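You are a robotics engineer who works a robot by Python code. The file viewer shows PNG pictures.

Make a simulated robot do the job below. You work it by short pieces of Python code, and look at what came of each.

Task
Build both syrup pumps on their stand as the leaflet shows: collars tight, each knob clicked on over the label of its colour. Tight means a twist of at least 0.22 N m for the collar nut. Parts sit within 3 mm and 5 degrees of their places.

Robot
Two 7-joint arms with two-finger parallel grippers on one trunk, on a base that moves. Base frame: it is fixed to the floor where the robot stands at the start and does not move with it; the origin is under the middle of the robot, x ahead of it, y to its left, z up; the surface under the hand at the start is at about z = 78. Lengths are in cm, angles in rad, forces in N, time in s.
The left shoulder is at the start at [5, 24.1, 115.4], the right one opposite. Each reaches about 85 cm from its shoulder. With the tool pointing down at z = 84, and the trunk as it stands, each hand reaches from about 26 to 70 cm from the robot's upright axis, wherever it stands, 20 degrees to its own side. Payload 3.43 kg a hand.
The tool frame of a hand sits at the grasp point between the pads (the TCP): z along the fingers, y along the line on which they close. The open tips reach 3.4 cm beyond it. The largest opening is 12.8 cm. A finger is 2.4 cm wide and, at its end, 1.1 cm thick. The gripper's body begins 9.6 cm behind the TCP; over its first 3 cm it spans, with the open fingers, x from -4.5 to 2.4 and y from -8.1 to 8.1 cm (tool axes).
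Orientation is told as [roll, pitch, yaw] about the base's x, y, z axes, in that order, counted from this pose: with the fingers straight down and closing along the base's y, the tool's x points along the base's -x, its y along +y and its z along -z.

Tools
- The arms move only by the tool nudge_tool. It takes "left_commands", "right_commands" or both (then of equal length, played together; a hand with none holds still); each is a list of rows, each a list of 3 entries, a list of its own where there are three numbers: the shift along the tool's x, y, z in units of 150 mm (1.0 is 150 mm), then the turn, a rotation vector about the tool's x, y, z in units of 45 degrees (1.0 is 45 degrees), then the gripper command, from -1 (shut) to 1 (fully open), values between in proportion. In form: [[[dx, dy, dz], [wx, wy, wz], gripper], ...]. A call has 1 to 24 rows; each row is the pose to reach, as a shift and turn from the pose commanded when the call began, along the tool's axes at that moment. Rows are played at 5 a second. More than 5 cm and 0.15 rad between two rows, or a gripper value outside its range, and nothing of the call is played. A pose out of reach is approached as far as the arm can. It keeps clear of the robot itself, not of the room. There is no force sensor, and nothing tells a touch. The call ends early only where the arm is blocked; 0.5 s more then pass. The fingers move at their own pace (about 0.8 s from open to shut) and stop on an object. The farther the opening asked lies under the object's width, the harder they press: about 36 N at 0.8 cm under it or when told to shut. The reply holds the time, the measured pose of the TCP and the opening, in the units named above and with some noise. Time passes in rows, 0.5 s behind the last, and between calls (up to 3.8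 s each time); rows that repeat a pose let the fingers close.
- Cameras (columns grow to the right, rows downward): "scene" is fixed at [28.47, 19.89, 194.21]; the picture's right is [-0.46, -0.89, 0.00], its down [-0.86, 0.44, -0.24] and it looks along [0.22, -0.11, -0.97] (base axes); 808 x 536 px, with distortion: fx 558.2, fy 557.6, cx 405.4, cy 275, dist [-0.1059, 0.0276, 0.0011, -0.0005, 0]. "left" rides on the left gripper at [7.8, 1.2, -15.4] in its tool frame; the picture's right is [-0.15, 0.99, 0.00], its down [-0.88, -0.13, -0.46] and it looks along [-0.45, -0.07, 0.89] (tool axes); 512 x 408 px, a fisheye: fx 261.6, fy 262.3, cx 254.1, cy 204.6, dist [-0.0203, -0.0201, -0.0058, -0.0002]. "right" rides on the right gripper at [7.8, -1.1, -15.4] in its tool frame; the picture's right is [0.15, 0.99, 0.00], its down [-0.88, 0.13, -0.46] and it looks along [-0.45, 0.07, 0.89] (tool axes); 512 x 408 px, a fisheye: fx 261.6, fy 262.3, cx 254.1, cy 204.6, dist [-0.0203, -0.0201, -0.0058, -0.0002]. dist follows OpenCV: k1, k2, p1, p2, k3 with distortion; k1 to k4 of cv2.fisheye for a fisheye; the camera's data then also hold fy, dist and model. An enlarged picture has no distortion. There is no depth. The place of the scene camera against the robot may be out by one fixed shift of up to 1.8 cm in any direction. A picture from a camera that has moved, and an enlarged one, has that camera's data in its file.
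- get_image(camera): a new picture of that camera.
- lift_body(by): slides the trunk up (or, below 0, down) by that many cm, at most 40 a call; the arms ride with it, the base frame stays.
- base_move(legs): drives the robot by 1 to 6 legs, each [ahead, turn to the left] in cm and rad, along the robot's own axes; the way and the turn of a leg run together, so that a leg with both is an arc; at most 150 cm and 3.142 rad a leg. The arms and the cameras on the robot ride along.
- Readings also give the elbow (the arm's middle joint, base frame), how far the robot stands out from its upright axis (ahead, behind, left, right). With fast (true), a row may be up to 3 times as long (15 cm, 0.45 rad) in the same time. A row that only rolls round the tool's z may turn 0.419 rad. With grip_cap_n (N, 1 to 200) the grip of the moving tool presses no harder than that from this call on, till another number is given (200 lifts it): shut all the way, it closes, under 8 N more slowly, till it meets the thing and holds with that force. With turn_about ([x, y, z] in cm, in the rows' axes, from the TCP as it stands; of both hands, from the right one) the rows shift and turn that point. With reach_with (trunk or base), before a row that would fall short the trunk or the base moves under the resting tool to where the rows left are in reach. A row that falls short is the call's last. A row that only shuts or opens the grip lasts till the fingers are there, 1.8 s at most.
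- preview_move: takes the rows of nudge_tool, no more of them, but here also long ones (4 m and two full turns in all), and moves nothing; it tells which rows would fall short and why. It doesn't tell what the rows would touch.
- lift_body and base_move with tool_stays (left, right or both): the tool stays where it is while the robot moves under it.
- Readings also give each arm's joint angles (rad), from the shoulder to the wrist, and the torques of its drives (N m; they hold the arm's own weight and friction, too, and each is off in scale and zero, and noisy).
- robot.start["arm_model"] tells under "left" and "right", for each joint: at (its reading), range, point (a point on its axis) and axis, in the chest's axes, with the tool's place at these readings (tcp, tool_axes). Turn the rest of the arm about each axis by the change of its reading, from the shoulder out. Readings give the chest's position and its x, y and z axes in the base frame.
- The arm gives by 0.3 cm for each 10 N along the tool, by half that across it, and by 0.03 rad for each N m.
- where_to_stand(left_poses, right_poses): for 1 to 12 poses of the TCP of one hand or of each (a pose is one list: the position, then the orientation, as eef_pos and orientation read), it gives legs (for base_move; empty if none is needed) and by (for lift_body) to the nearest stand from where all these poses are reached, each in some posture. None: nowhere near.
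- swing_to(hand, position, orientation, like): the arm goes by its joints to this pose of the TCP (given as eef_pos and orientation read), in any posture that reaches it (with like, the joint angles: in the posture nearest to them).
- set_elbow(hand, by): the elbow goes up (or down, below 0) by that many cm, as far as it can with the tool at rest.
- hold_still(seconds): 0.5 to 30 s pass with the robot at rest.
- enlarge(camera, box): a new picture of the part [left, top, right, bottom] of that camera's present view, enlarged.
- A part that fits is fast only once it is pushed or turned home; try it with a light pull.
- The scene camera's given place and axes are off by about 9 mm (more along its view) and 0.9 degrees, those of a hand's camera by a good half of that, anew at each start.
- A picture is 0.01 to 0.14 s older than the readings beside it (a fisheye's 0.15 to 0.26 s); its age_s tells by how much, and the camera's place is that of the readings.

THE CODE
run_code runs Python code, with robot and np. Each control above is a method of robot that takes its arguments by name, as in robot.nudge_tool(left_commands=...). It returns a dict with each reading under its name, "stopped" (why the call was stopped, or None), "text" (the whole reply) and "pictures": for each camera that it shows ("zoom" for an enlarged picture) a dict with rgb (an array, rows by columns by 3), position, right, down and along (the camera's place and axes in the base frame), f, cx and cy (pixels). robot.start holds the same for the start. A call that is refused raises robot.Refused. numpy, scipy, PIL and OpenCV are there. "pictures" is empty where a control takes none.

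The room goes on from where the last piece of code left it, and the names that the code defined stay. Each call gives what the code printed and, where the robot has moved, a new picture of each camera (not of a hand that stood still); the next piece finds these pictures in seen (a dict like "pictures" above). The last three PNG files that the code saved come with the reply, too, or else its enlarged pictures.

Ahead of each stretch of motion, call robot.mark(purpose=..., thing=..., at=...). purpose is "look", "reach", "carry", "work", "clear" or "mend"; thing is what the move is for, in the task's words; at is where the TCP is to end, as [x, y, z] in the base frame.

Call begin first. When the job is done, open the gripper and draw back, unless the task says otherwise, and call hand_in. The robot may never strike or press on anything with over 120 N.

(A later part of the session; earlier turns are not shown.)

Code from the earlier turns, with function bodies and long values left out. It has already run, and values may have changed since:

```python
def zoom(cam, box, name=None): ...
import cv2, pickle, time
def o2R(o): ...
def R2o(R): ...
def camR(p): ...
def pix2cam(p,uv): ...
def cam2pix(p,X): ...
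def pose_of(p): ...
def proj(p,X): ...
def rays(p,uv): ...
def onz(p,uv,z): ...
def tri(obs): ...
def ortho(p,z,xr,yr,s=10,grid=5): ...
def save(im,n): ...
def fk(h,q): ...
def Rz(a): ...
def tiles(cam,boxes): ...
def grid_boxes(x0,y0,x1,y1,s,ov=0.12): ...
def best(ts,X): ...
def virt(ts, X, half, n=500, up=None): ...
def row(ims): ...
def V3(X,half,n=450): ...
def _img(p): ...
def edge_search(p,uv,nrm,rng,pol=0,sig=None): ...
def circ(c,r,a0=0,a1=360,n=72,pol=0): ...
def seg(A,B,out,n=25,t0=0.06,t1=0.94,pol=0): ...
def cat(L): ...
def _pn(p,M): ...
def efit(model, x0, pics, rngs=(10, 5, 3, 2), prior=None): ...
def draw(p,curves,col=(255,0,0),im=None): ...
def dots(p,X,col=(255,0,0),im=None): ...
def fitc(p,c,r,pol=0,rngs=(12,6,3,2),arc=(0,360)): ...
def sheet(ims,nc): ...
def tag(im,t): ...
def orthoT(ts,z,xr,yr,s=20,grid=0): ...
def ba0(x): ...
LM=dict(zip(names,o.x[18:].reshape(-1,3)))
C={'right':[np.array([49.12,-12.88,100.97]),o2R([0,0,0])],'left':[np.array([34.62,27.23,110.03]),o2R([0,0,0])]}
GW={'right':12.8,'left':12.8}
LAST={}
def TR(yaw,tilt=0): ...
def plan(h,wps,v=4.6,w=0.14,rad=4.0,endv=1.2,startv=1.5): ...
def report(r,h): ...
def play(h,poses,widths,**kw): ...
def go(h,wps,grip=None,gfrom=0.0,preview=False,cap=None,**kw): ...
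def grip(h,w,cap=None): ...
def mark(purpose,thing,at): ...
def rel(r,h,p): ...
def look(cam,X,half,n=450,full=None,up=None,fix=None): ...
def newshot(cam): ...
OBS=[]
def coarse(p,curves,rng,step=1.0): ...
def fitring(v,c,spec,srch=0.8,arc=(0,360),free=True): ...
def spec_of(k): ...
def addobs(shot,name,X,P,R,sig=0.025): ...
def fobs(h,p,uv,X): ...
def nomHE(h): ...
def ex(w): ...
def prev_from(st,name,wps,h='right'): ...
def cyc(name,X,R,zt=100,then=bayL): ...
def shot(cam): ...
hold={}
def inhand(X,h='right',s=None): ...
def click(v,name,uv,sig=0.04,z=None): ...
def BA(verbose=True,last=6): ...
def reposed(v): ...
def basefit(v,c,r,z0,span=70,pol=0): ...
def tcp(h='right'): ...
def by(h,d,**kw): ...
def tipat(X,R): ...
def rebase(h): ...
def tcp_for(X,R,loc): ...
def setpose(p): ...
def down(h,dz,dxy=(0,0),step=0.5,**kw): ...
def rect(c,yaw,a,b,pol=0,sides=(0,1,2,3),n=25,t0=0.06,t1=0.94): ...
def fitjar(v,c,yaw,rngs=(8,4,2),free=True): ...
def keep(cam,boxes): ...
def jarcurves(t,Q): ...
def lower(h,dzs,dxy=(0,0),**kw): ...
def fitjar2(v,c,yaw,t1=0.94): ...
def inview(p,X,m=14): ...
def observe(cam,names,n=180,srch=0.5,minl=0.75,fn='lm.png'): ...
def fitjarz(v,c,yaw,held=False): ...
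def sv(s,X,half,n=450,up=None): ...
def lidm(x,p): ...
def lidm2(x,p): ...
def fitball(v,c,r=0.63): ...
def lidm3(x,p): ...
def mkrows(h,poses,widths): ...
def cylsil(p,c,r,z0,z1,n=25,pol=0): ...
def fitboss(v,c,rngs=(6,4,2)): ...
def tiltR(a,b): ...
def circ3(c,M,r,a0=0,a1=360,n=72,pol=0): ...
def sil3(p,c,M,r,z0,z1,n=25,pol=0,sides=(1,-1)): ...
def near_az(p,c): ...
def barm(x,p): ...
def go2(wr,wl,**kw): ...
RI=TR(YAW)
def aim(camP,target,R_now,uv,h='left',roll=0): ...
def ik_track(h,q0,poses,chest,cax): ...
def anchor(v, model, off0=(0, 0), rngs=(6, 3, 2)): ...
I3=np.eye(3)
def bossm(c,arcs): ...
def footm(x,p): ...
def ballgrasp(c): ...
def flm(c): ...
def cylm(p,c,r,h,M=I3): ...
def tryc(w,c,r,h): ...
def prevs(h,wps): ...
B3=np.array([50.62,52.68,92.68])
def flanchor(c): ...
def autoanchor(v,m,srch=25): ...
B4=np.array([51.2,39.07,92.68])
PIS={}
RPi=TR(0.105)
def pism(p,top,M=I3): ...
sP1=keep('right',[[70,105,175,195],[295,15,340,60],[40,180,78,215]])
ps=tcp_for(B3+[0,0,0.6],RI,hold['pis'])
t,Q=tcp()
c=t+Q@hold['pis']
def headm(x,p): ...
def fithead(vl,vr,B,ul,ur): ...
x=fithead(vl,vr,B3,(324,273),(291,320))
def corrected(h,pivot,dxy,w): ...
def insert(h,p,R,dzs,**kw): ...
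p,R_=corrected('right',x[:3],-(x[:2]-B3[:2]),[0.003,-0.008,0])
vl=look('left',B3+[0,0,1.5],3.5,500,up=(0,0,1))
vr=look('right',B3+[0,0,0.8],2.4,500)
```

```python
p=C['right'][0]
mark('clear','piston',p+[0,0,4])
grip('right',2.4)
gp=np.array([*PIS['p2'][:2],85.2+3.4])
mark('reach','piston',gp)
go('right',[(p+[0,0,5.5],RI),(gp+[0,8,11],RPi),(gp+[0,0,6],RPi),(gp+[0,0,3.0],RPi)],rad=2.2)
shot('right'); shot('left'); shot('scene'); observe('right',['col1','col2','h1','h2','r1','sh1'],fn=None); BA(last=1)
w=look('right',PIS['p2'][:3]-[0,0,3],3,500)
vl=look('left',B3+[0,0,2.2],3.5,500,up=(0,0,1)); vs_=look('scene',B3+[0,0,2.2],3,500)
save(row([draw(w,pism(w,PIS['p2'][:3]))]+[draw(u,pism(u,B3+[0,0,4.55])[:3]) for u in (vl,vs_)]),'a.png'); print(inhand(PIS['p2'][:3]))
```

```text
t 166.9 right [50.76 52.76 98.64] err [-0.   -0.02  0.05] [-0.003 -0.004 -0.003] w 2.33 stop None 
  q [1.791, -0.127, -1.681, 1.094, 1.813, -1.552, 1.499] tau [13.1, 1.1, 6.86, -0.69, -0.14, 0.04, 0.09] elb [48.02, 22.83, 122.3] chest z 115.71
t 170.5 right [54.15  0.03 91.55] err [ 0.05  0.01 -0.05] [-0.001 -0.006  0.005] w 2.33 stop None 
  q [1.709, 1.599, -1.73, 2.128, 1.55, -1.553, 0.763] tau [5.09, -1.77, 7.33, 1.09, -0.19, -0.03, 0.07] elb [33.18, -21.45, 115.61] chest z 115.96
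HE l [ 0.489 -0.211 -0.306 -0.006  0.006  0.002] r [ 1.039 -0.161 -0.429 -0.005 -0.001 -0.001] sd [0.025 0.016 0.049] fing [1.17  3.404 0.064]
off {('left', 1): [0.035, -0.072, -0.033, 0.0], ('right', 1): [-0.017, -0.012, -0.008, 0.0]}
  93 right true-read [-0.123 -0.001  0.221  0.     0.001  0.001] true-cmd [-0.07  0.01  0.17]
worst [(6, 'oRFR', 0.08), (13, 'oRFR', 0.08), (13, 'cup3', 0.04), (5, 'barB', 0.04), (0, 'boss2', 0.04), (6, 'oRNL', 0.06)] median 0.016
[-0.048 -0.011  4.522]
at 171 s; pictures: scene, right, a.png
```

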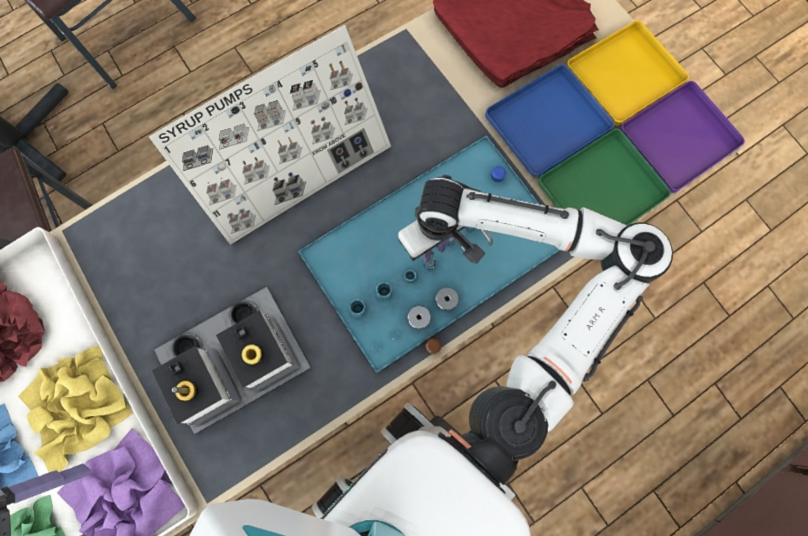

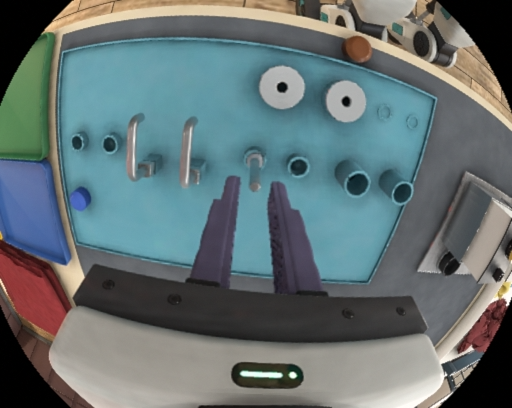

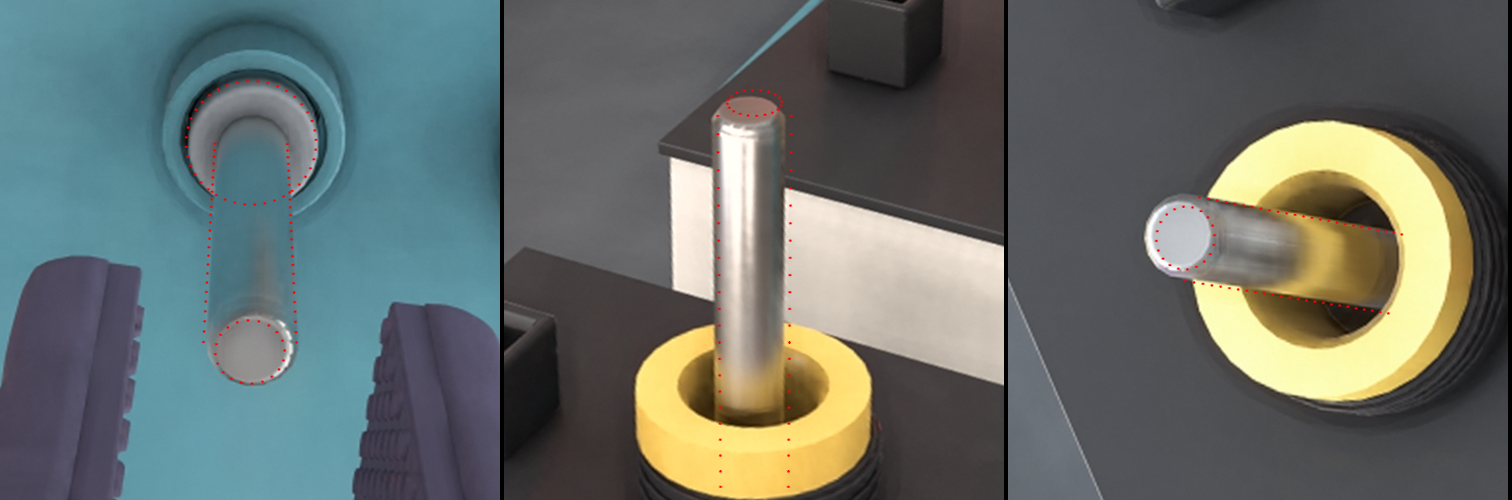

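```python
sP2=keep('right',[[110,105,215,200],[335,28,380,72],[60,182,98,218]])
lower('right',[1.4,2.5,3.05],(0.05,-0.01))
grip('right',0,cap=20)
shot('right'); hold['pis']=inhand(PIS['p2'][:3]-[0,0,8.85]); print(hold['pis'])
assert 0.7<LAST['right_grip_width']<1.15
ps=tcp_for(B4+[0,0,0.55],RI,hold['pis']*[0,0,1]); p=C['right'][0]
mark('carry','piston',ps-[0,0,4.9])
go('right',[(p+[0,0,4],RPi),((52.5,20,104.5),RI),(ps+[0,0,1.6],RI),(ps,RI)],rad=4)
shot('right'); shot('left'); t,Q=tcp(); c=t+Q@hold['pis']
vl=look('left',B4+[0,0,1.2],3,600,up=(0,0,1)); vr=look('right',B4+[0,0,0.8],2.4,600)
save(row([draw(w,flm(B4)(w)) for w in(vl,vr)]),'a.png')
```

```text
t 171.4 right [54.22  0.09 88.62] err [0.07 0.08 0.07] [-0.001 -0.006  0.005] w 2.33 stop None 
  q [1.644, 1.588, -1.773, 2.115, 1.496, -1.461, 0.766] tau [4.99, -0.23, 7.6, 1.4, -0.2, 0.07, 0.07] elb [33.59, -21.46, 115.86] chest z 115.96
t 172.8 right [54.21  0.09 88.63] err [0.06 0.08 0.08] [-0.001 -0.006  0.005] w 0.87 stop None 
  q [1.642, 1.588, -1.772, 2.117, 1.496, -1.461, 0.766] tau [5.11, -0.71, 7.19, 0.75, -0.05, -0.03, 0.1] elb [33.59, -21.46, 115.86] chest z 115.96
[ 0.123  0.021 10.165]
t 175.8 right [ 51.17  39.21 103.26] err [-0.03  0.14 -0.14] [-0.004 -0.006 -0.   ] w 0.87 stop None 
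  q [1.915, 0.326, -1.648, 1.625, 1.894, -1.592, 1.581] tau [11.8, 1.15, 7.91, -0.98, -0.17, 0.16, 0.02] elb [50.83, 9.19, 125.57] chest z 115.78
at 176 s; pictures: scene, right, a.png
```

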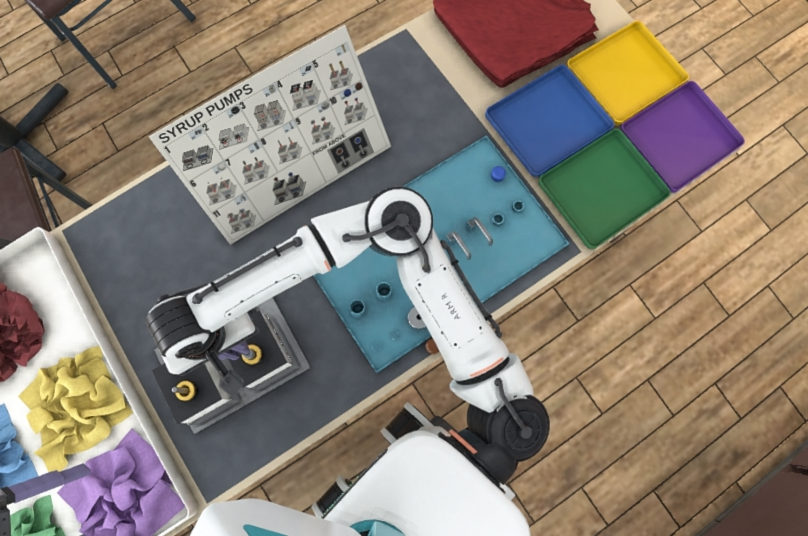

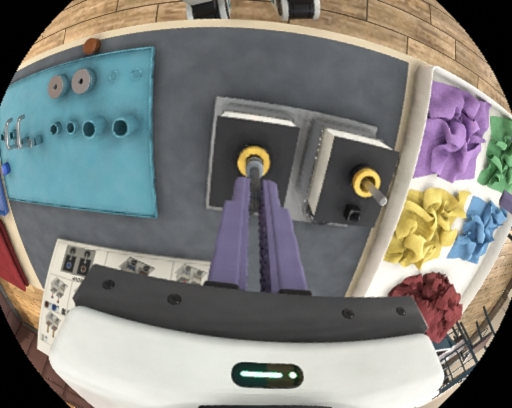

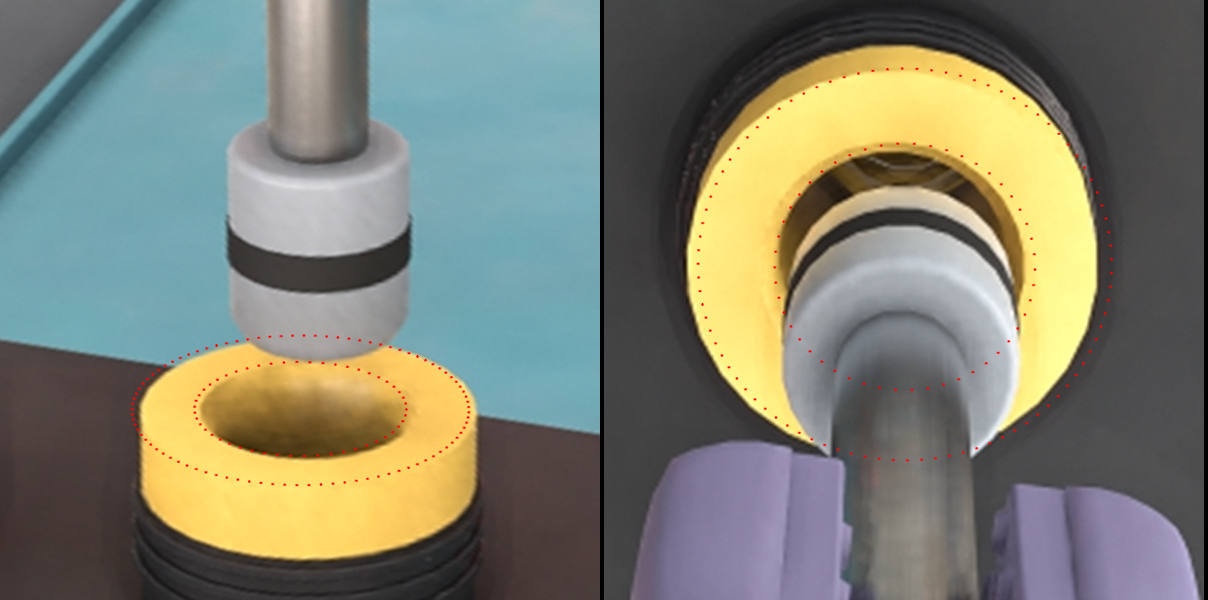

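```python
x=fithead(vl,vr,B4,(319,257),(297,314))
assert abs(x[:2]-B4[:2]).max()<0.3
p,R_=corrected('right',x[:3],-(x[:2]-B4[:2]),[-0.6*x[3],-0.6*x[4],0])
D=x[2]-B4[2]+3.42
insert('right',p,R_,[0.15,0.5,0.9,1.4,2.2,3.2,4.3,D])
shot('left'); shot('right'); vl=look('left',B4+[0,0,1.5],3.5,500,up=(0,0,1)); vr=look('right',B4+[0,0,0.8],2.4,500)
save(row([vl['rgb'],vr['rgb']]),'b.png')
```

```text
(array([8.1, 4.8]), 1.0) (array([-12.5,   2.3]), 0.83)
[51.008 39.112 94.436] [0.055, 0.055]
[50.963 39.101 94.469  0.003  0.055  0.391] {'inl': 0.66, 'rms': 0.46, 'n': 173} offset [-0.237  0.031  1.789]
t 177.8 right [51.1  38.99 98.43] err [-0.04 -0.06  0.24] [-0.003 -0.002  0.001] w 0.87 stop None 
  q [1.859, 0.333, -1.717, 1.698, 1.803, -1.497, 1.628] tau [9.05, -0.53, 4.49, -1.03, -0.21, 0.36, 0.03] elb [51.43, 9.17, 124.05] chest z 115.64
at 178 s; pictures: scene, right, a.png, b.png
```

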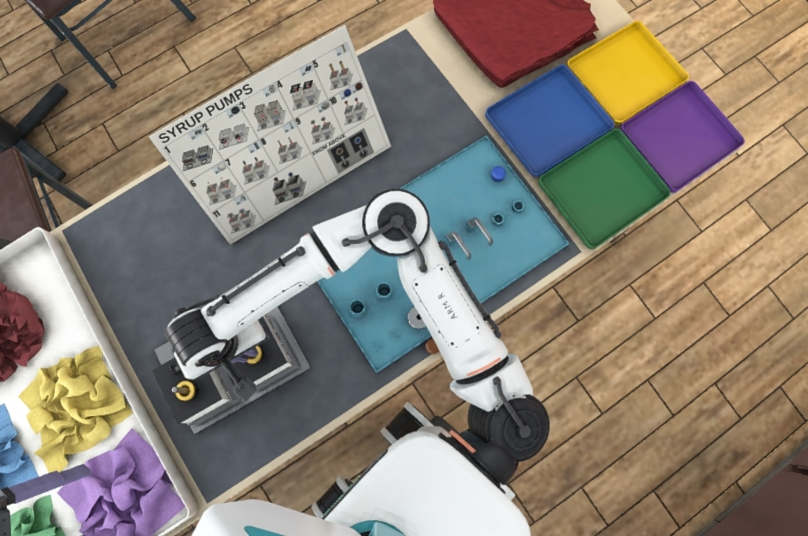

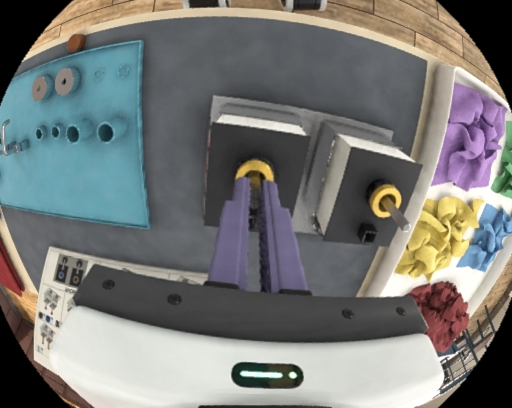

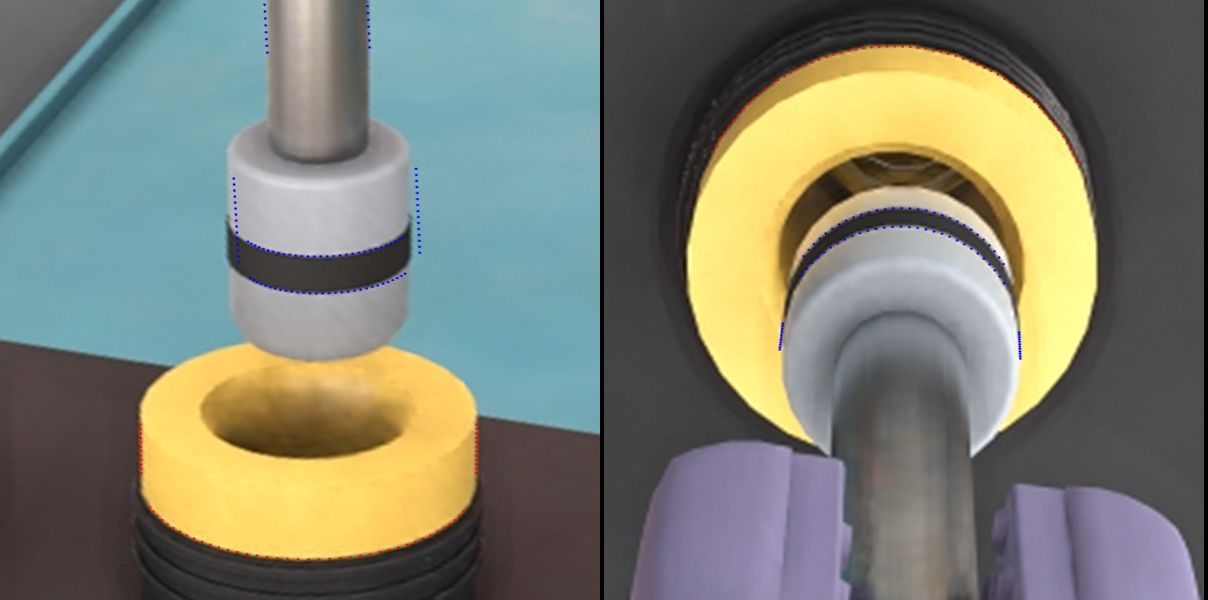

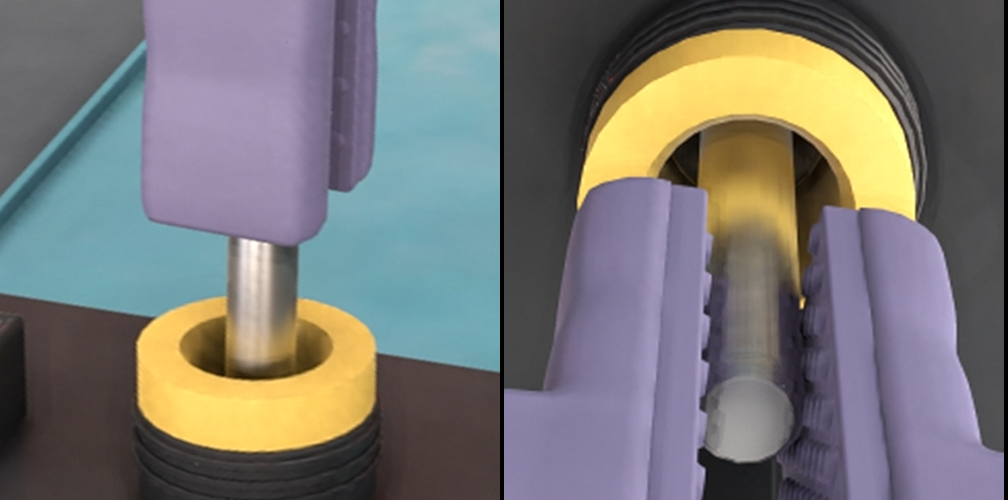

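```python
p=C['right'][0]
RC=TR(np.pi+0.105); gc=np.array([*LM['col1'][:2],79.2+3.4])
wps=[(p+[0,0,4.5],RI),((48,22,100),TR(1.5)),(gc+[0,0,8],TR(2.9)),(gc+[0,0,2.6],RC)]
print(len(plan('right',wps,w=0.148,rad=2)),prevs('right',wps+[(gc,RC),(gc+[0,0,10],RC),((48,30,104),TR(3.7)),((50.6,52.7,104),TR(4.2)),((50.6,52.7,96),TR(4.2)),((50.6,52.7,96),TR(2.2)),((50.6,52.7,96),TR(0.2)),((50.6,52.7,96),TR(-1.2))]))
print(LM['col1'],LM['col2'])
w=sv(sP1,LM['col1'],3,300) if False else None
```

```text
24 right hand would fall short: row 8, 9, 10 (row 8: the arm would meet the robot's body; short by 1.4 cm and 0.367 rad; another posture of the arm reaches the last pose; with reach_with the robot looks for a place from which the rows are in reach)
[44.722  7.569 80.692] [45.494  0.625 80.68 ]
at 178 s; pictures: scene
```

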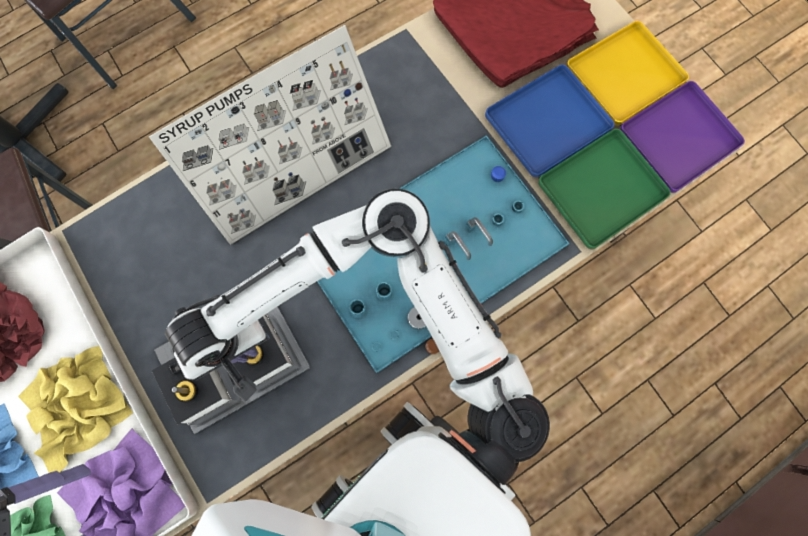

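```python
base_=wps+[(gc,RC),(gc+[0,0,10],RC),((48,30,103),TR(3.3))]
for y in (3.2,3.5,3.8):
    print(y,prevs('right',base_+[((50.6,52.7,103),TR(y)),((50.6,52.7,96),TR(y)),((50.6,52.7,96),TR(2.2)),((50.6,52.7,96),TR(0.2)),((50.6,52.7,96),TR(-1.2)),((50.6,52.7,96),TR(1.2)),((50.6,52.7,96),TR(3.0)),((50.6,52.7,96),TR(4.2))])[:200])
print('R',prevs('right',base_+[((51.2,39,103),TR(3.8)),((51.2,39,96),TR(4.2)),((51.2,39,96),TR(2.2)),((51.2,39,96),TR(0.2)),((51.2,39,96),TR(-1.1))])[:200])
```

```text
3.2 right hand would fall short: row 15 (row 15: the arm would meet the robot's body; short by 0.0 cm and 0.419 rad; another posture of the arm reaches the last pose; with reach_with the robot looks for a
3.5 right hand would fall short: row 15 (row 15: the arm would meet the robot's body; short by 0.0 cm and 0.419 rad; another posture of the arm reaches the last pose; with reach_with the robot looks for a
3.8 right hand would fall short: row 15 (row 15: the arm would meet the robot's body; short by 0.0 cm and 0.419 rad; another posture of the arm reaches the last pose; with reach_with the robot looks for a
R right hand would fall short: row 9, 10 (row 9: joint 3, 7 at its end (1 is at the shoulder); short by 0.3 cm and 0.192 rad; another posture of the arm reaches the last pose; with reach_with the robot
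at 178 s; pictures: scene
```

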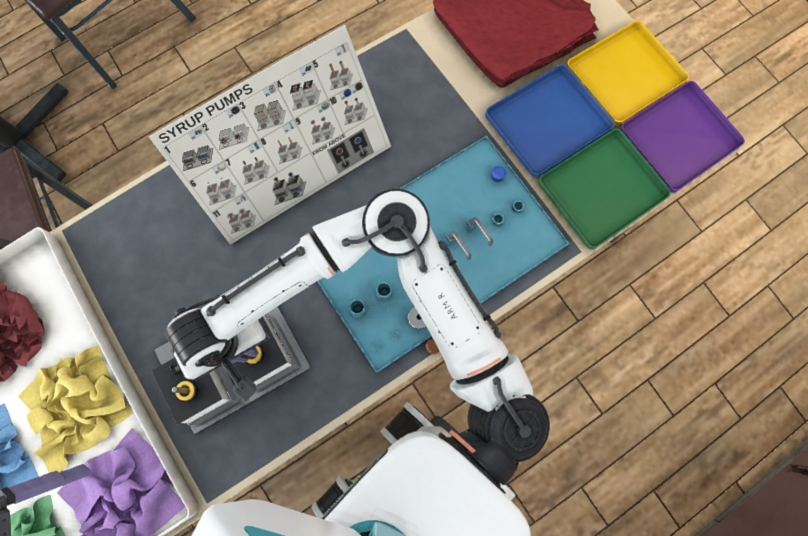

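```python
mark('clear','piston',p+[0,0,4])
grip('right',2.4)
mark('reach','collar nut',gc)
go('right',wps,grip=5.7,gfrom=1.2,w=0.148,rad=2)
shot('right'); shot('left'); shot('scene'); observe('right',['col1','col2','h1','h2','r1','r2'],fn=None); BA(last=1)
w=look('right',LM['col1'],3,500); x,q,im=fitring(w,LM['col1'],[(2.28,-1),(0.58,1)],0.3); print(x,q,inhand(LM['col1']))
vl=look('left',B4+[0,0,2.2],3.5,500,up=(0,0,1)); vs_=look('scene',B4+[0,0,2.2],3,500)
save(row([im]+[draw(u,pism(u,B4+[0,0,4.45])[:3]) for u in (vl,vs_)]),'a.png')
```

```text
t 178.5 right [51.02 39.   98.1 ] err [-0.12 -0.05 -0.09] [-0.004 -0.     0.003] w 2.35 stop None 
  q [1.855, 0.333, -1.721, 1.702, 1.798, -1.492, 1.632] tau [12.13, 0.83, 7.54, -0.86, -0.22, 0.12, 0.02] elb [51.59, 9.37, 123.8] chest z 115.76
t 183.7 right [44.65  7.42 85.03] err [-0.07 -0.15 -0.17] [-0.005  0.003  0.002] w 5.65 stop None 
  q [1.431, 1.503, -1.738, 2.461, 1.326, -1.393, -1.925] tau [4.85, 1.12, 5.71, 2.07, -0.1, 0.1, 0.1] elb [35.91, -20.41, 114.31] chest z 115.51
HE l [ 0.489 -0.212 -0.294 -0.006  0.006  0.002] r [ 1.04  -0.157 -0.421 -0.005 -0.001 -0.001] sd [0.023 0.016 0.047] fing [1.17  3.403 0.061]
off {('left', 1): [0.033, -0.077, -0.035, 0.0], ('right', 1): [-0.019, -0.017, -0.01, 0.0]}
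  101 right true-read [ 0.036  0.091  0.197 -0.     0.    -0.005] true-cmd [-0.04 -0.06  0.03]
worst [(6, 'oRFR', 0.08), (5, 'barB', 0.04), (13, 'cup3', 0.04), (13, 'oRFR', 0.08), (0, 'boss2', 0.04), (101, 'h2', 0.04)] median 0.016
[44.774  7.568  2.274  0.564] {'inl': 0.74, 'rms': 0.41, 'n': 130} [ 0.069 -0.077  4.553]
at 184 s; pictures: scene, right, a.png
```

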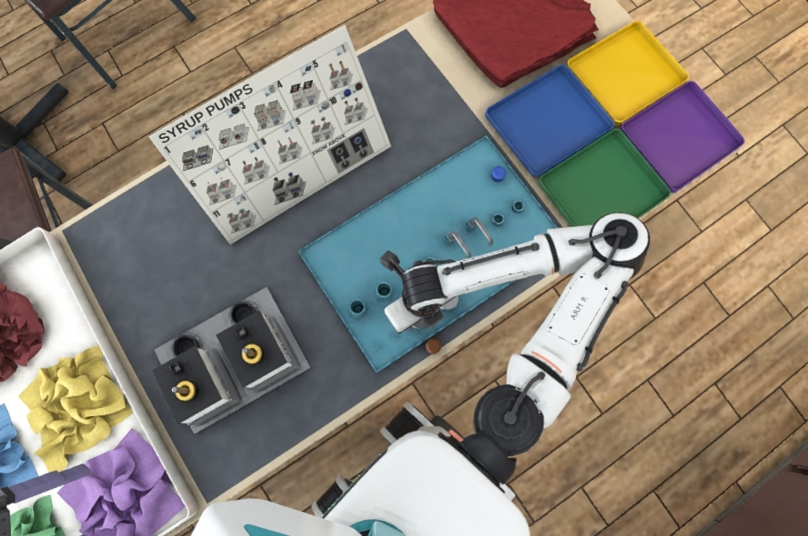

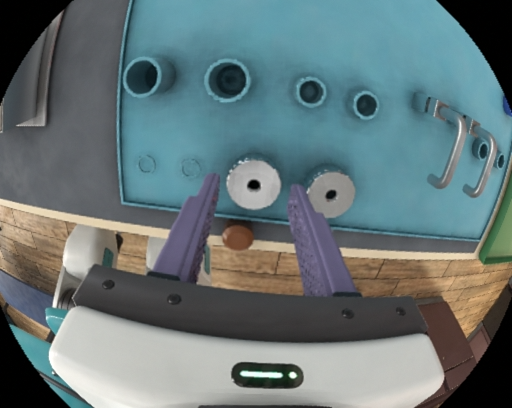

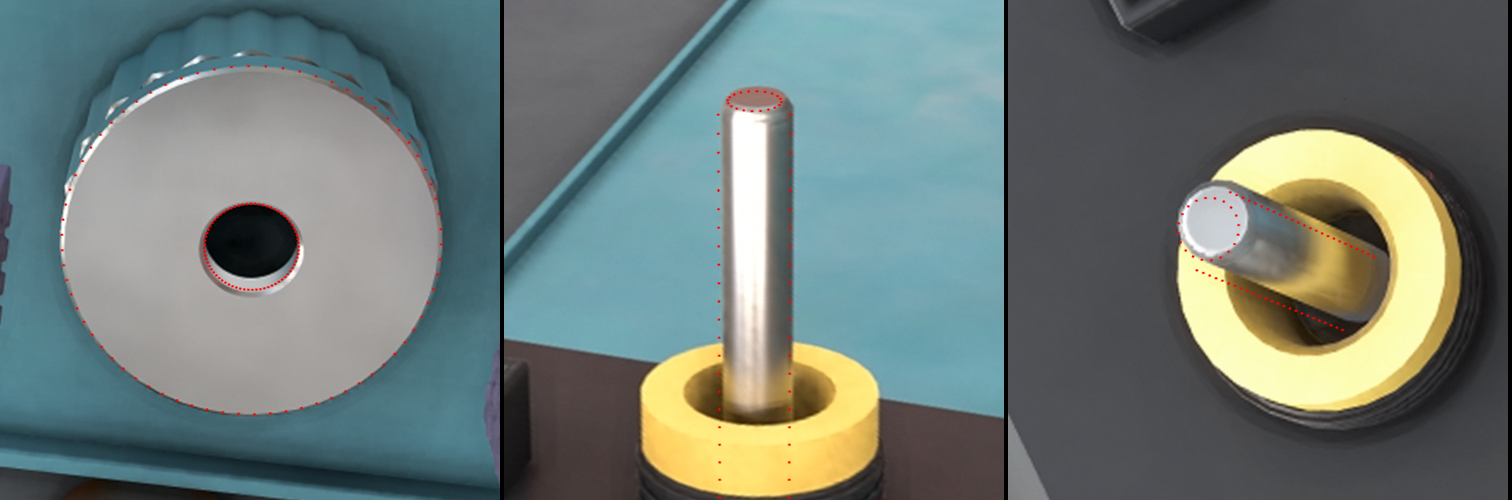

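```python
def rodm(x,p):
    top=x[:3]; M=tiltR(x[3],x[4]); P=pose_of(p)[0]; steep=(P[2]-top[2])/np.linalg.norm(P-top)>0.8; a=near_az(p,top)
    return sil3(p,top,M,0.495,-3.6,-0.3,30)+([circ3(top-M@[0,0,0.2],M,0.495,a+110,a+250,20)] if steep else [circ3(top,M,0.37,a+130,a+230,15)])
ROD={}; ims=[]
for k,B in [('L',B3),('R',B4)]:
    vv=[look('left',B+[0,0,2.2],3.5,500,up=(0,0,1)),look('scene',B+[0,0,2.2],3,500)]
    print([autoanchor(u,flanchor(B),15) for u in vv])
    x_,q=efit(rodm,[*(B+[0,0,4.45]),0,0],vv,(8,4,2),prior=lambda y:y[3:]*100); print(k,x_,q,x_[:3]-B); ROD[k]=x_; ims+=[draw(u,rodm(x_,u)) for u in vv]
save(sheet([cv2.resize(i,(350,350)) for i in ims],4),'a.png')
d=np.array([x[0],x[1]])-tcp()[0][:2]; print(d)
lower('right',[1.2,2.1,2.6],d)
grip('right',0,cap=30)
shot('right'); w=look('right',LM['col1'],3,500); x,q,im=fitring(w,LM['col1'],[(2.28,-1)],0.3); print(x,q); hold['col']=inhand([x[0],x[1],LM['col1'][2]]); print(hold['col']); save(im,'b.png')
```

```text
[(array([-0.3,  4. ]), 1.0), (array([-3. , -2.1]), 1.0)]
L [50.663 52.734 97.22  -0.     0.   ] {'inl': 0.97, 'rms': 0.34, 'n': 157} [0.043 0.054 4.54 ]
[(array([5.3, 1.3]), 0.98), (array([ 5.7, -3.6]), 1.0)]
R [51.249 39.028 97.198  0.001  0.002] {'inl': 0.98, 'rms': 0.36, 'n': 157} [ 0.049 -0.042  4.518]
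[0.088 0.057]
t 184.8 right [44.92  7.6  82.48] err [ 0.11 -0.03 -0.12] [-0.002  0.003 -0.001] w 5.65 stop None 
  q [1.382, 1.47, -1.81, 2.419, 1.232, -1.312, -1.906] tau [4.83, 1.63, 5.73, 2.85, 0.02, -0.04, -0.02] elb [36.21, -19.96, 114.56] chest z 116.07
t 185.7 right [44.93  7.59 82.48] err [ 0.12 -0.04 -0.12] [-0.002  0.003 -0.001] w 4.64 stop None 
  q [1.382, 1.471, -1.808, 2.419, 1.232, -1.312, -1.906] tau [4.49, 1.19, 5.39, 2.25, -0.05, 0.19, -0.04] elb [36.21, -19.96, 114.56] chest z 116.06
[44.629  7.6    2.296] {'inl': 0.79, 'rms': 0.41, 'n': 71}
[-0.201 -0.007  1.903]
at 186 s; pictures: scene, right, a.png, b.png
```

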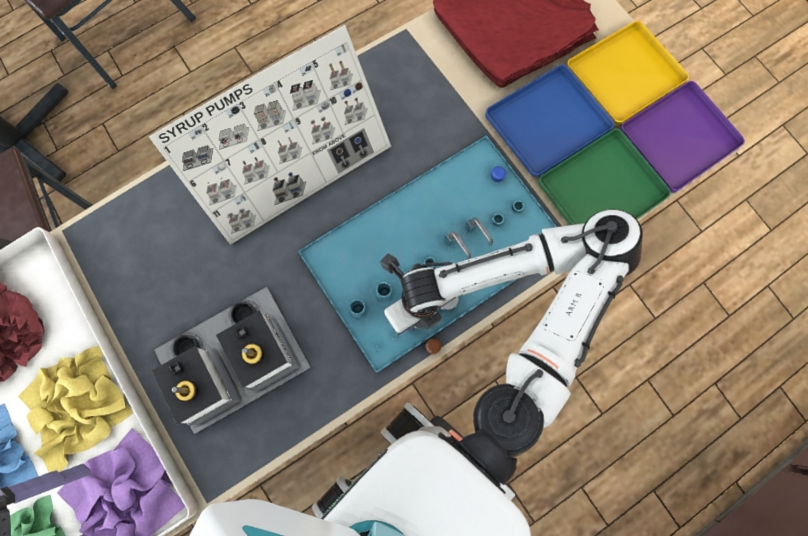

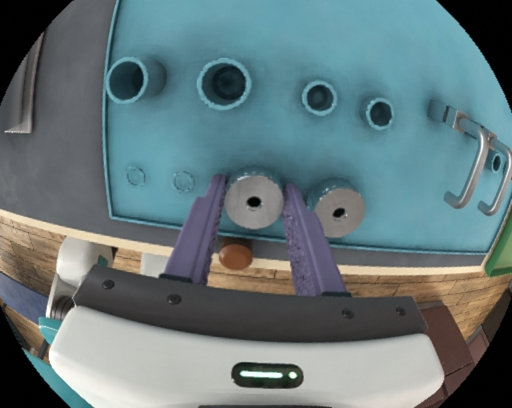

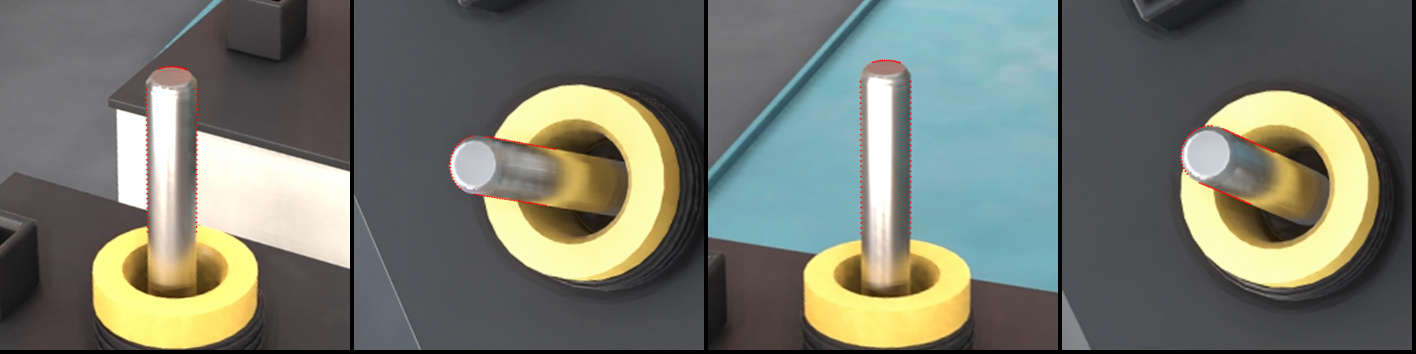

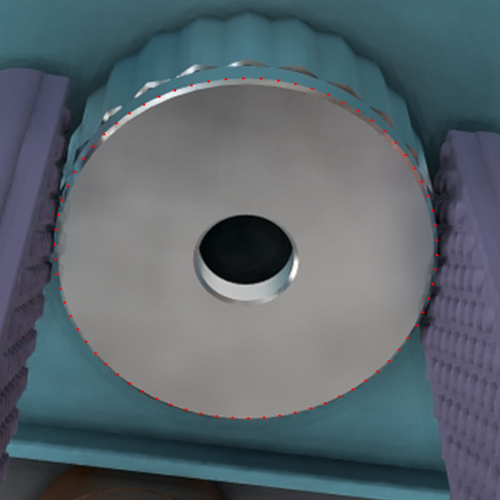

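```python
observe('right',['col2','h1','h2','r1','r2'],fn=None); BA(last=1); reposed(w)
x,q,im=fitring(w,LM['col1'],[(2.28,-1)],0.3); print(x,q); hold['col']=inhand([x[0],x[1],LM['col1'][2]]); print(hold['col'])
OBS[:]=[o for o in OBS]; 
RK=TR(3.6); pk=tcp_for(ROD['L'][:3]+[0,0,2.3+0.5],RK,hold['col']); p=C['right'][0]
mark('carry','collar nut',pk-[0,0,5.7])
go('right',[(p+[0,0,6],RC),((47,28,103),TR(3.35)),(pk+[0,0,1.6],RK),(pk,RK)],rad=4)
shot('right'); shot('left'); t,Q=tcp(); c=t+Q@hold['col']; print(c); print([l for l in LAST['text'].split('\n') if 'allow' in l])
vl=look('left',B3+[0,0,4.2],5,750,up=(0,0,1)); vr=look('right',B3+[0,0,4.5],3.6,750)
save(row([draw(u,cylm(u,c-[0,0,2.3],2.33,2.3),(0,0,255),draw(u,flm(B3)(u)+rodm(ROD['L'],u))) for u in(vl,vr)]),'a.png')
```

```text
HE l [ 0.491 -0.212 -0.303 -0.006  0.006  0.002] r [ 1.043 -0.157 -0.431 -0.005 -0.001 -0.001] sd [0.022 0.015 0.046] fing [1.17  3.403 0.064]
off {('left', 1): [0.035, -0.076, -0.034, 0.0], ('right', 1): [-0.015, -0.018, -0.016, 0.001]}
  104 right true-read [-0.044 -0.039  0.018 -0.    -0.     0.   ] true-cmd [ 0.08 -0.08 -0.1 ]
worst [(6, 'oRFR', 0.08), (13, 'cup3', 0.04), (101, 'col2', 0.04), (13, 'oRFR', 0.08), (0, 'boss2', 0.04), (5, 'barB', 0.04)] median 0.015
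[44.726  7.54   2.285] {'inl': 0.77, 'rms': 0.39, 'n': 71}
[-0.155 -0.01   1.813]
t 189.2 right [ 50.7   52.84 101.51] err [-0.11  0.05 -0.32] [-0.003 -0.001  0.002] w 4.63 stop None 
  q [1.773, -0.138, -1.55, 1.044, 1.747, -1.667, -2.068] tau [13.47, 1.55, 7.32, -0.12, -0.07, 0.16, 0.1] elb [47.6, 23.28, 122.14] chest z 116.03
[50.645 52.738 99.955]
["right joints allow a turn about the tool's z of: [5.236, -0.873]"]
at 189 s; pictures: scene, right, a.png
```

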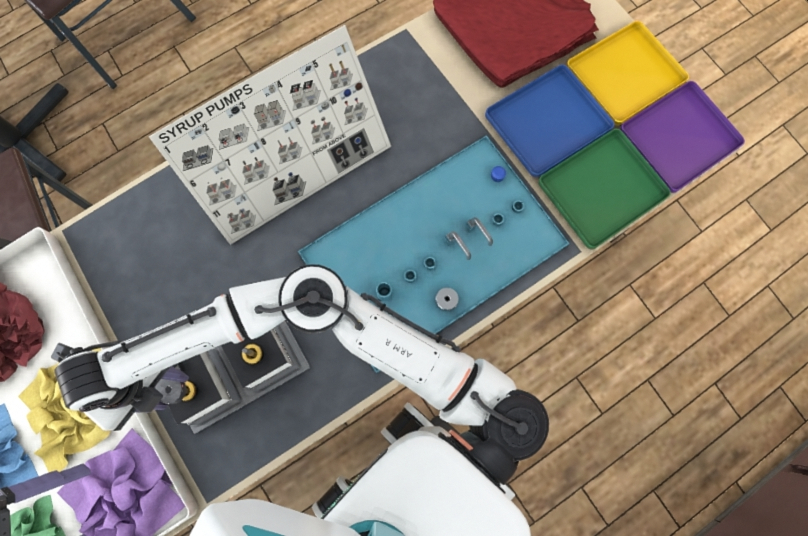

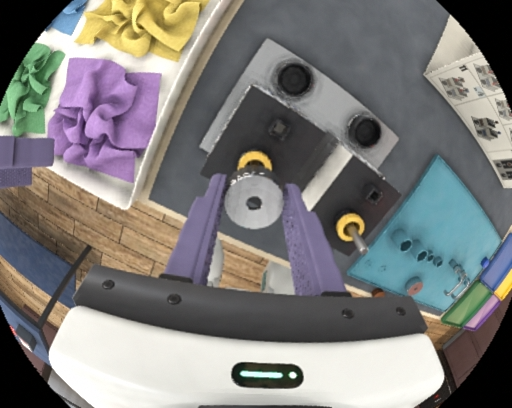

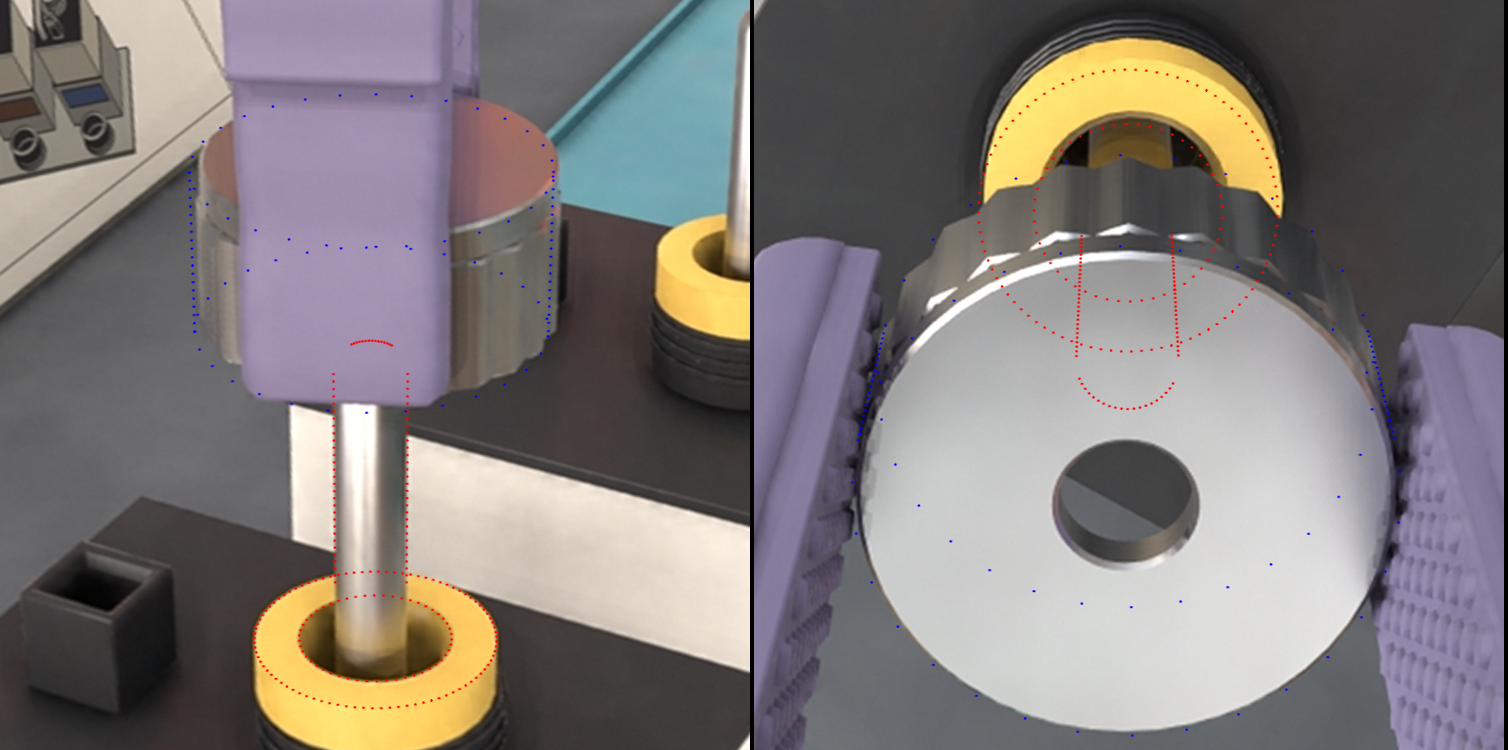

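```python
def flanchor2(c,span=50):
    def m(p):
        a=near_az(p,c); c_=np.array(c); return [circ(c_-[0,0,0.77],1.7,a-span,a+span,60,-1),circ(c_,1.07,a-35,a+35,20)]
    return m
print(autoanchor(vl,flanchor(B3),15),autoanchor(vr,flanchor2(B3,65)))
def colm(x,p):
    c=x[:3]; a=near_az(p,c); P=pose_of(p)[0]; steep=(P[2]-c[2])/np.linalg.norm(P-c)>0.8
    if steep: return [circ(c,2.29,a+115,a+245,50,-1),circ(c,0.615,a-80,a+80,20,1)]
    return sil3(p,c,I3,2.3,-0.33,-0.05,8)+sil3(p,c,I3,2.34,-2.0,-0.6,12)+[circ(c,2.29,a+95,a+140,15)]
x,q=efit(colm,c,[vl,vr],(12,6,3,2)); print(x,q,'offset',x-ROD['L'][:3],'to boss axis',x[:2]-B3[:2])
save(row([draw(u,colm(x,u),(0,0,255),draw(u,flm(B3)(u)+rodm(ROD['L'],u))) for u in(vl,vr)]),'a.png')
```

```text
(array([-0. ,  1.3]), 1.0) (array([  4.7, -11.2]), 0.75)
[50.546 52.725 99.984] {'inl': 0.64, 'rms': 0.43, 'n': 117} offset [-0.118 -0.01   2.764] to boss axis [-0.074  0.045]
at 189 s; pictures: a.png
```

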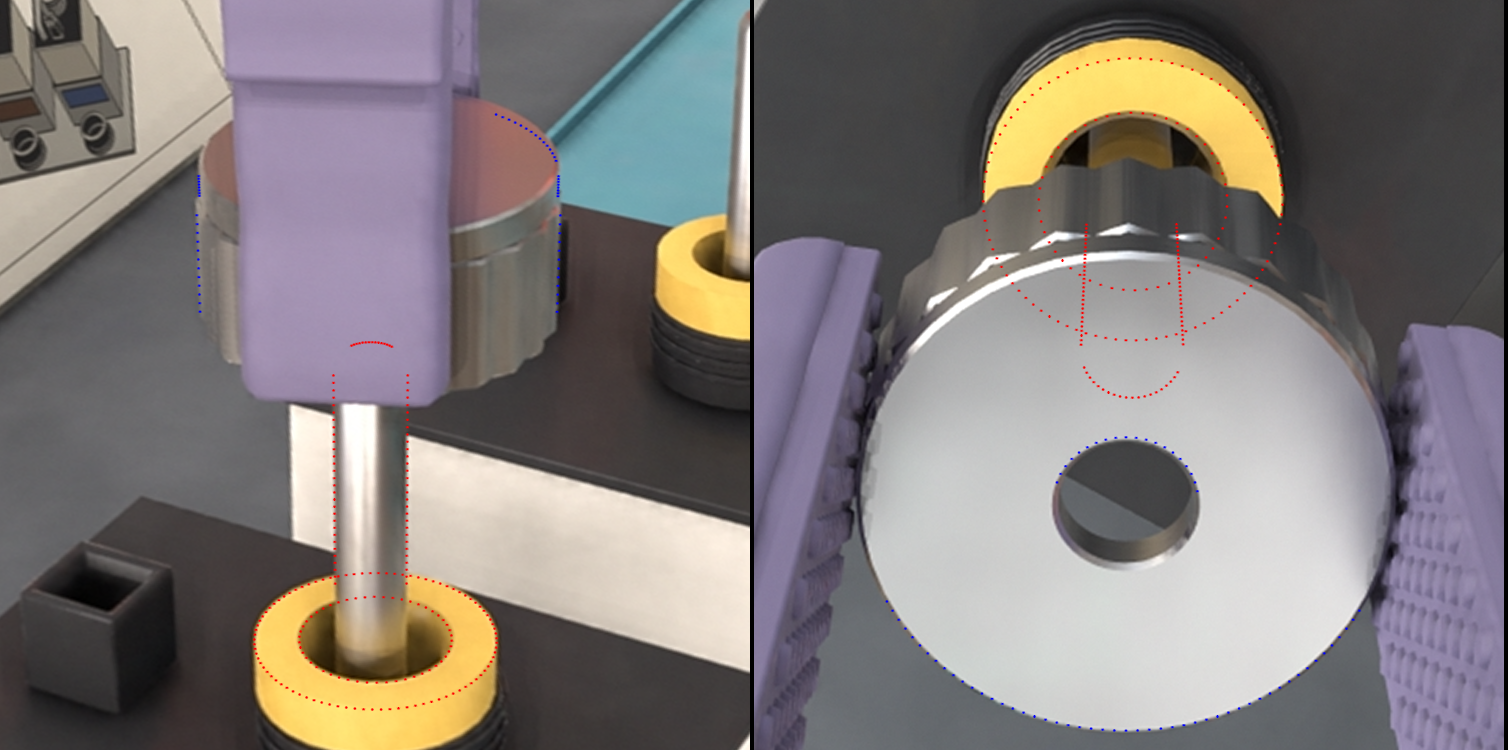

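```python
COLZ=x[2]-C['right'][0][2]   # collar top relative to commanded TCP height
lower('right',[0.8,1.6,2.1,2.5,2.9,3.5],(0.11,0.0))
shot('right'); shot('left')
vl=look('left',B3+[0,0,2.5],4,550,up=(0,0,1)); vr=look('right',B3+[0,0,3.0],3.2,550)
save(row([vl['rgb'],vr['rgb']]),'a.png')
```

```text
t 190.7 right [50.79 52.84 98.14] err [-0.13  0.05 -0.19] [-0.003 -0.001  0.002] w 4.63 stop None 
  q [1.71, -0.126, -1.578, 1.075, 1.702, -1.618, -2.056] tau [13.41, 1.32, 7.04, 0.4, -0.12, 0.12, 0.07] elb [48.09, 22.57, 120.27] chest z 116.02
at 191 s; pictures: scene, right, a.png
```

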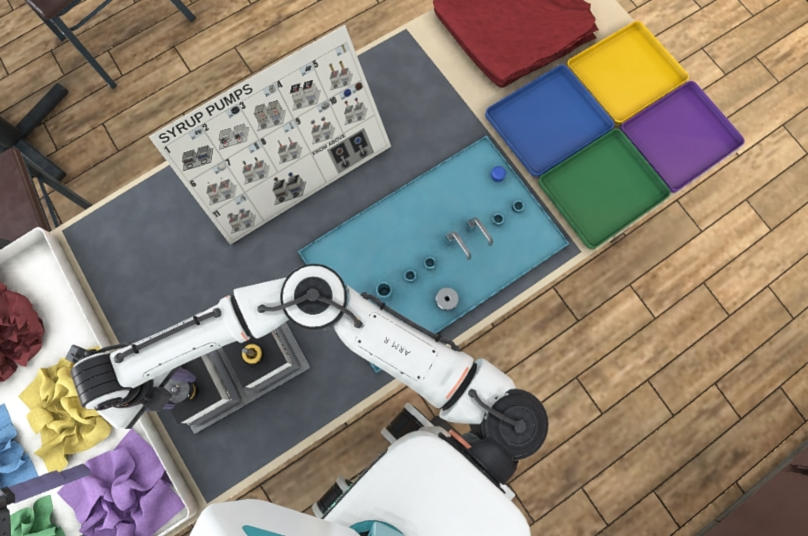

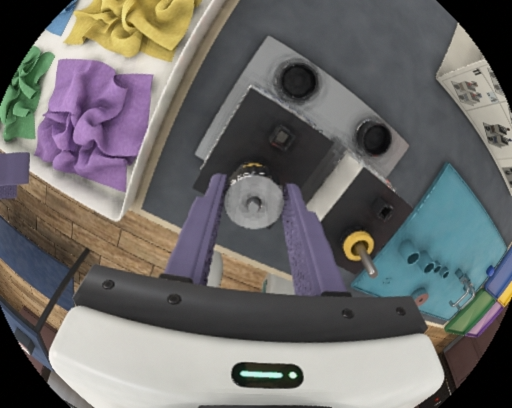

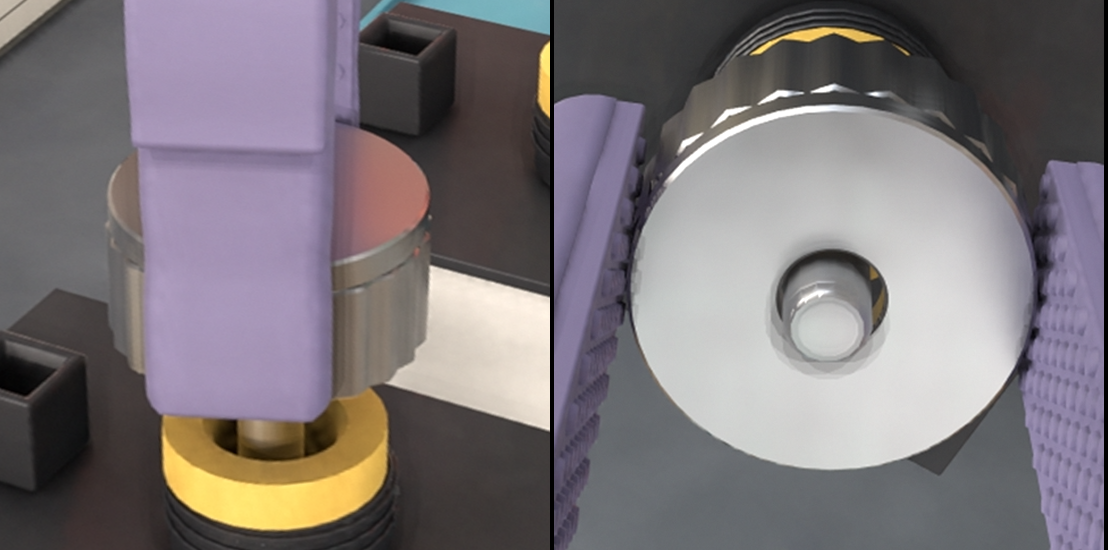

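```python
lower('right',[0.7,1.4,1.9,2.25,2.5],(-0.07,-0.04))
shot('right'); shot('left')
def colview(B,n=550):
    vl=look('left',B+[0,0,1.0],3.8,n,up=(0,0,1)); vr=look('right',B+[0,0,1.3],3.2,n); return vl,vr
vl,vr=colview(B3); print('cmd collar top',C['right'][0][2]+COLZ)
save(row([draw(vl,[circ((B3[0],B3[1],C['right'][0][2]+COLZ),2.29)]),vr['rgb']]),'a.png')
```

```text
t 192.0 right [50.75 52.75 95.84] err [-0.1  -0.    0.01] [-0.003 -0.001  0.002] w 4.63 stop None 
  q [1.669, -0.12, -1.595, 1.094, 1.672, -1.585, -2.046] tau [12.11, 0.0, 6.16, -0.25, -0.3, 0.04, 0.06] elb [48.31, 22.59, 118.85] chest z 116.03
cmd collar top 93.98364569003164
at 192 s; pictures: scene, right, a.png
```

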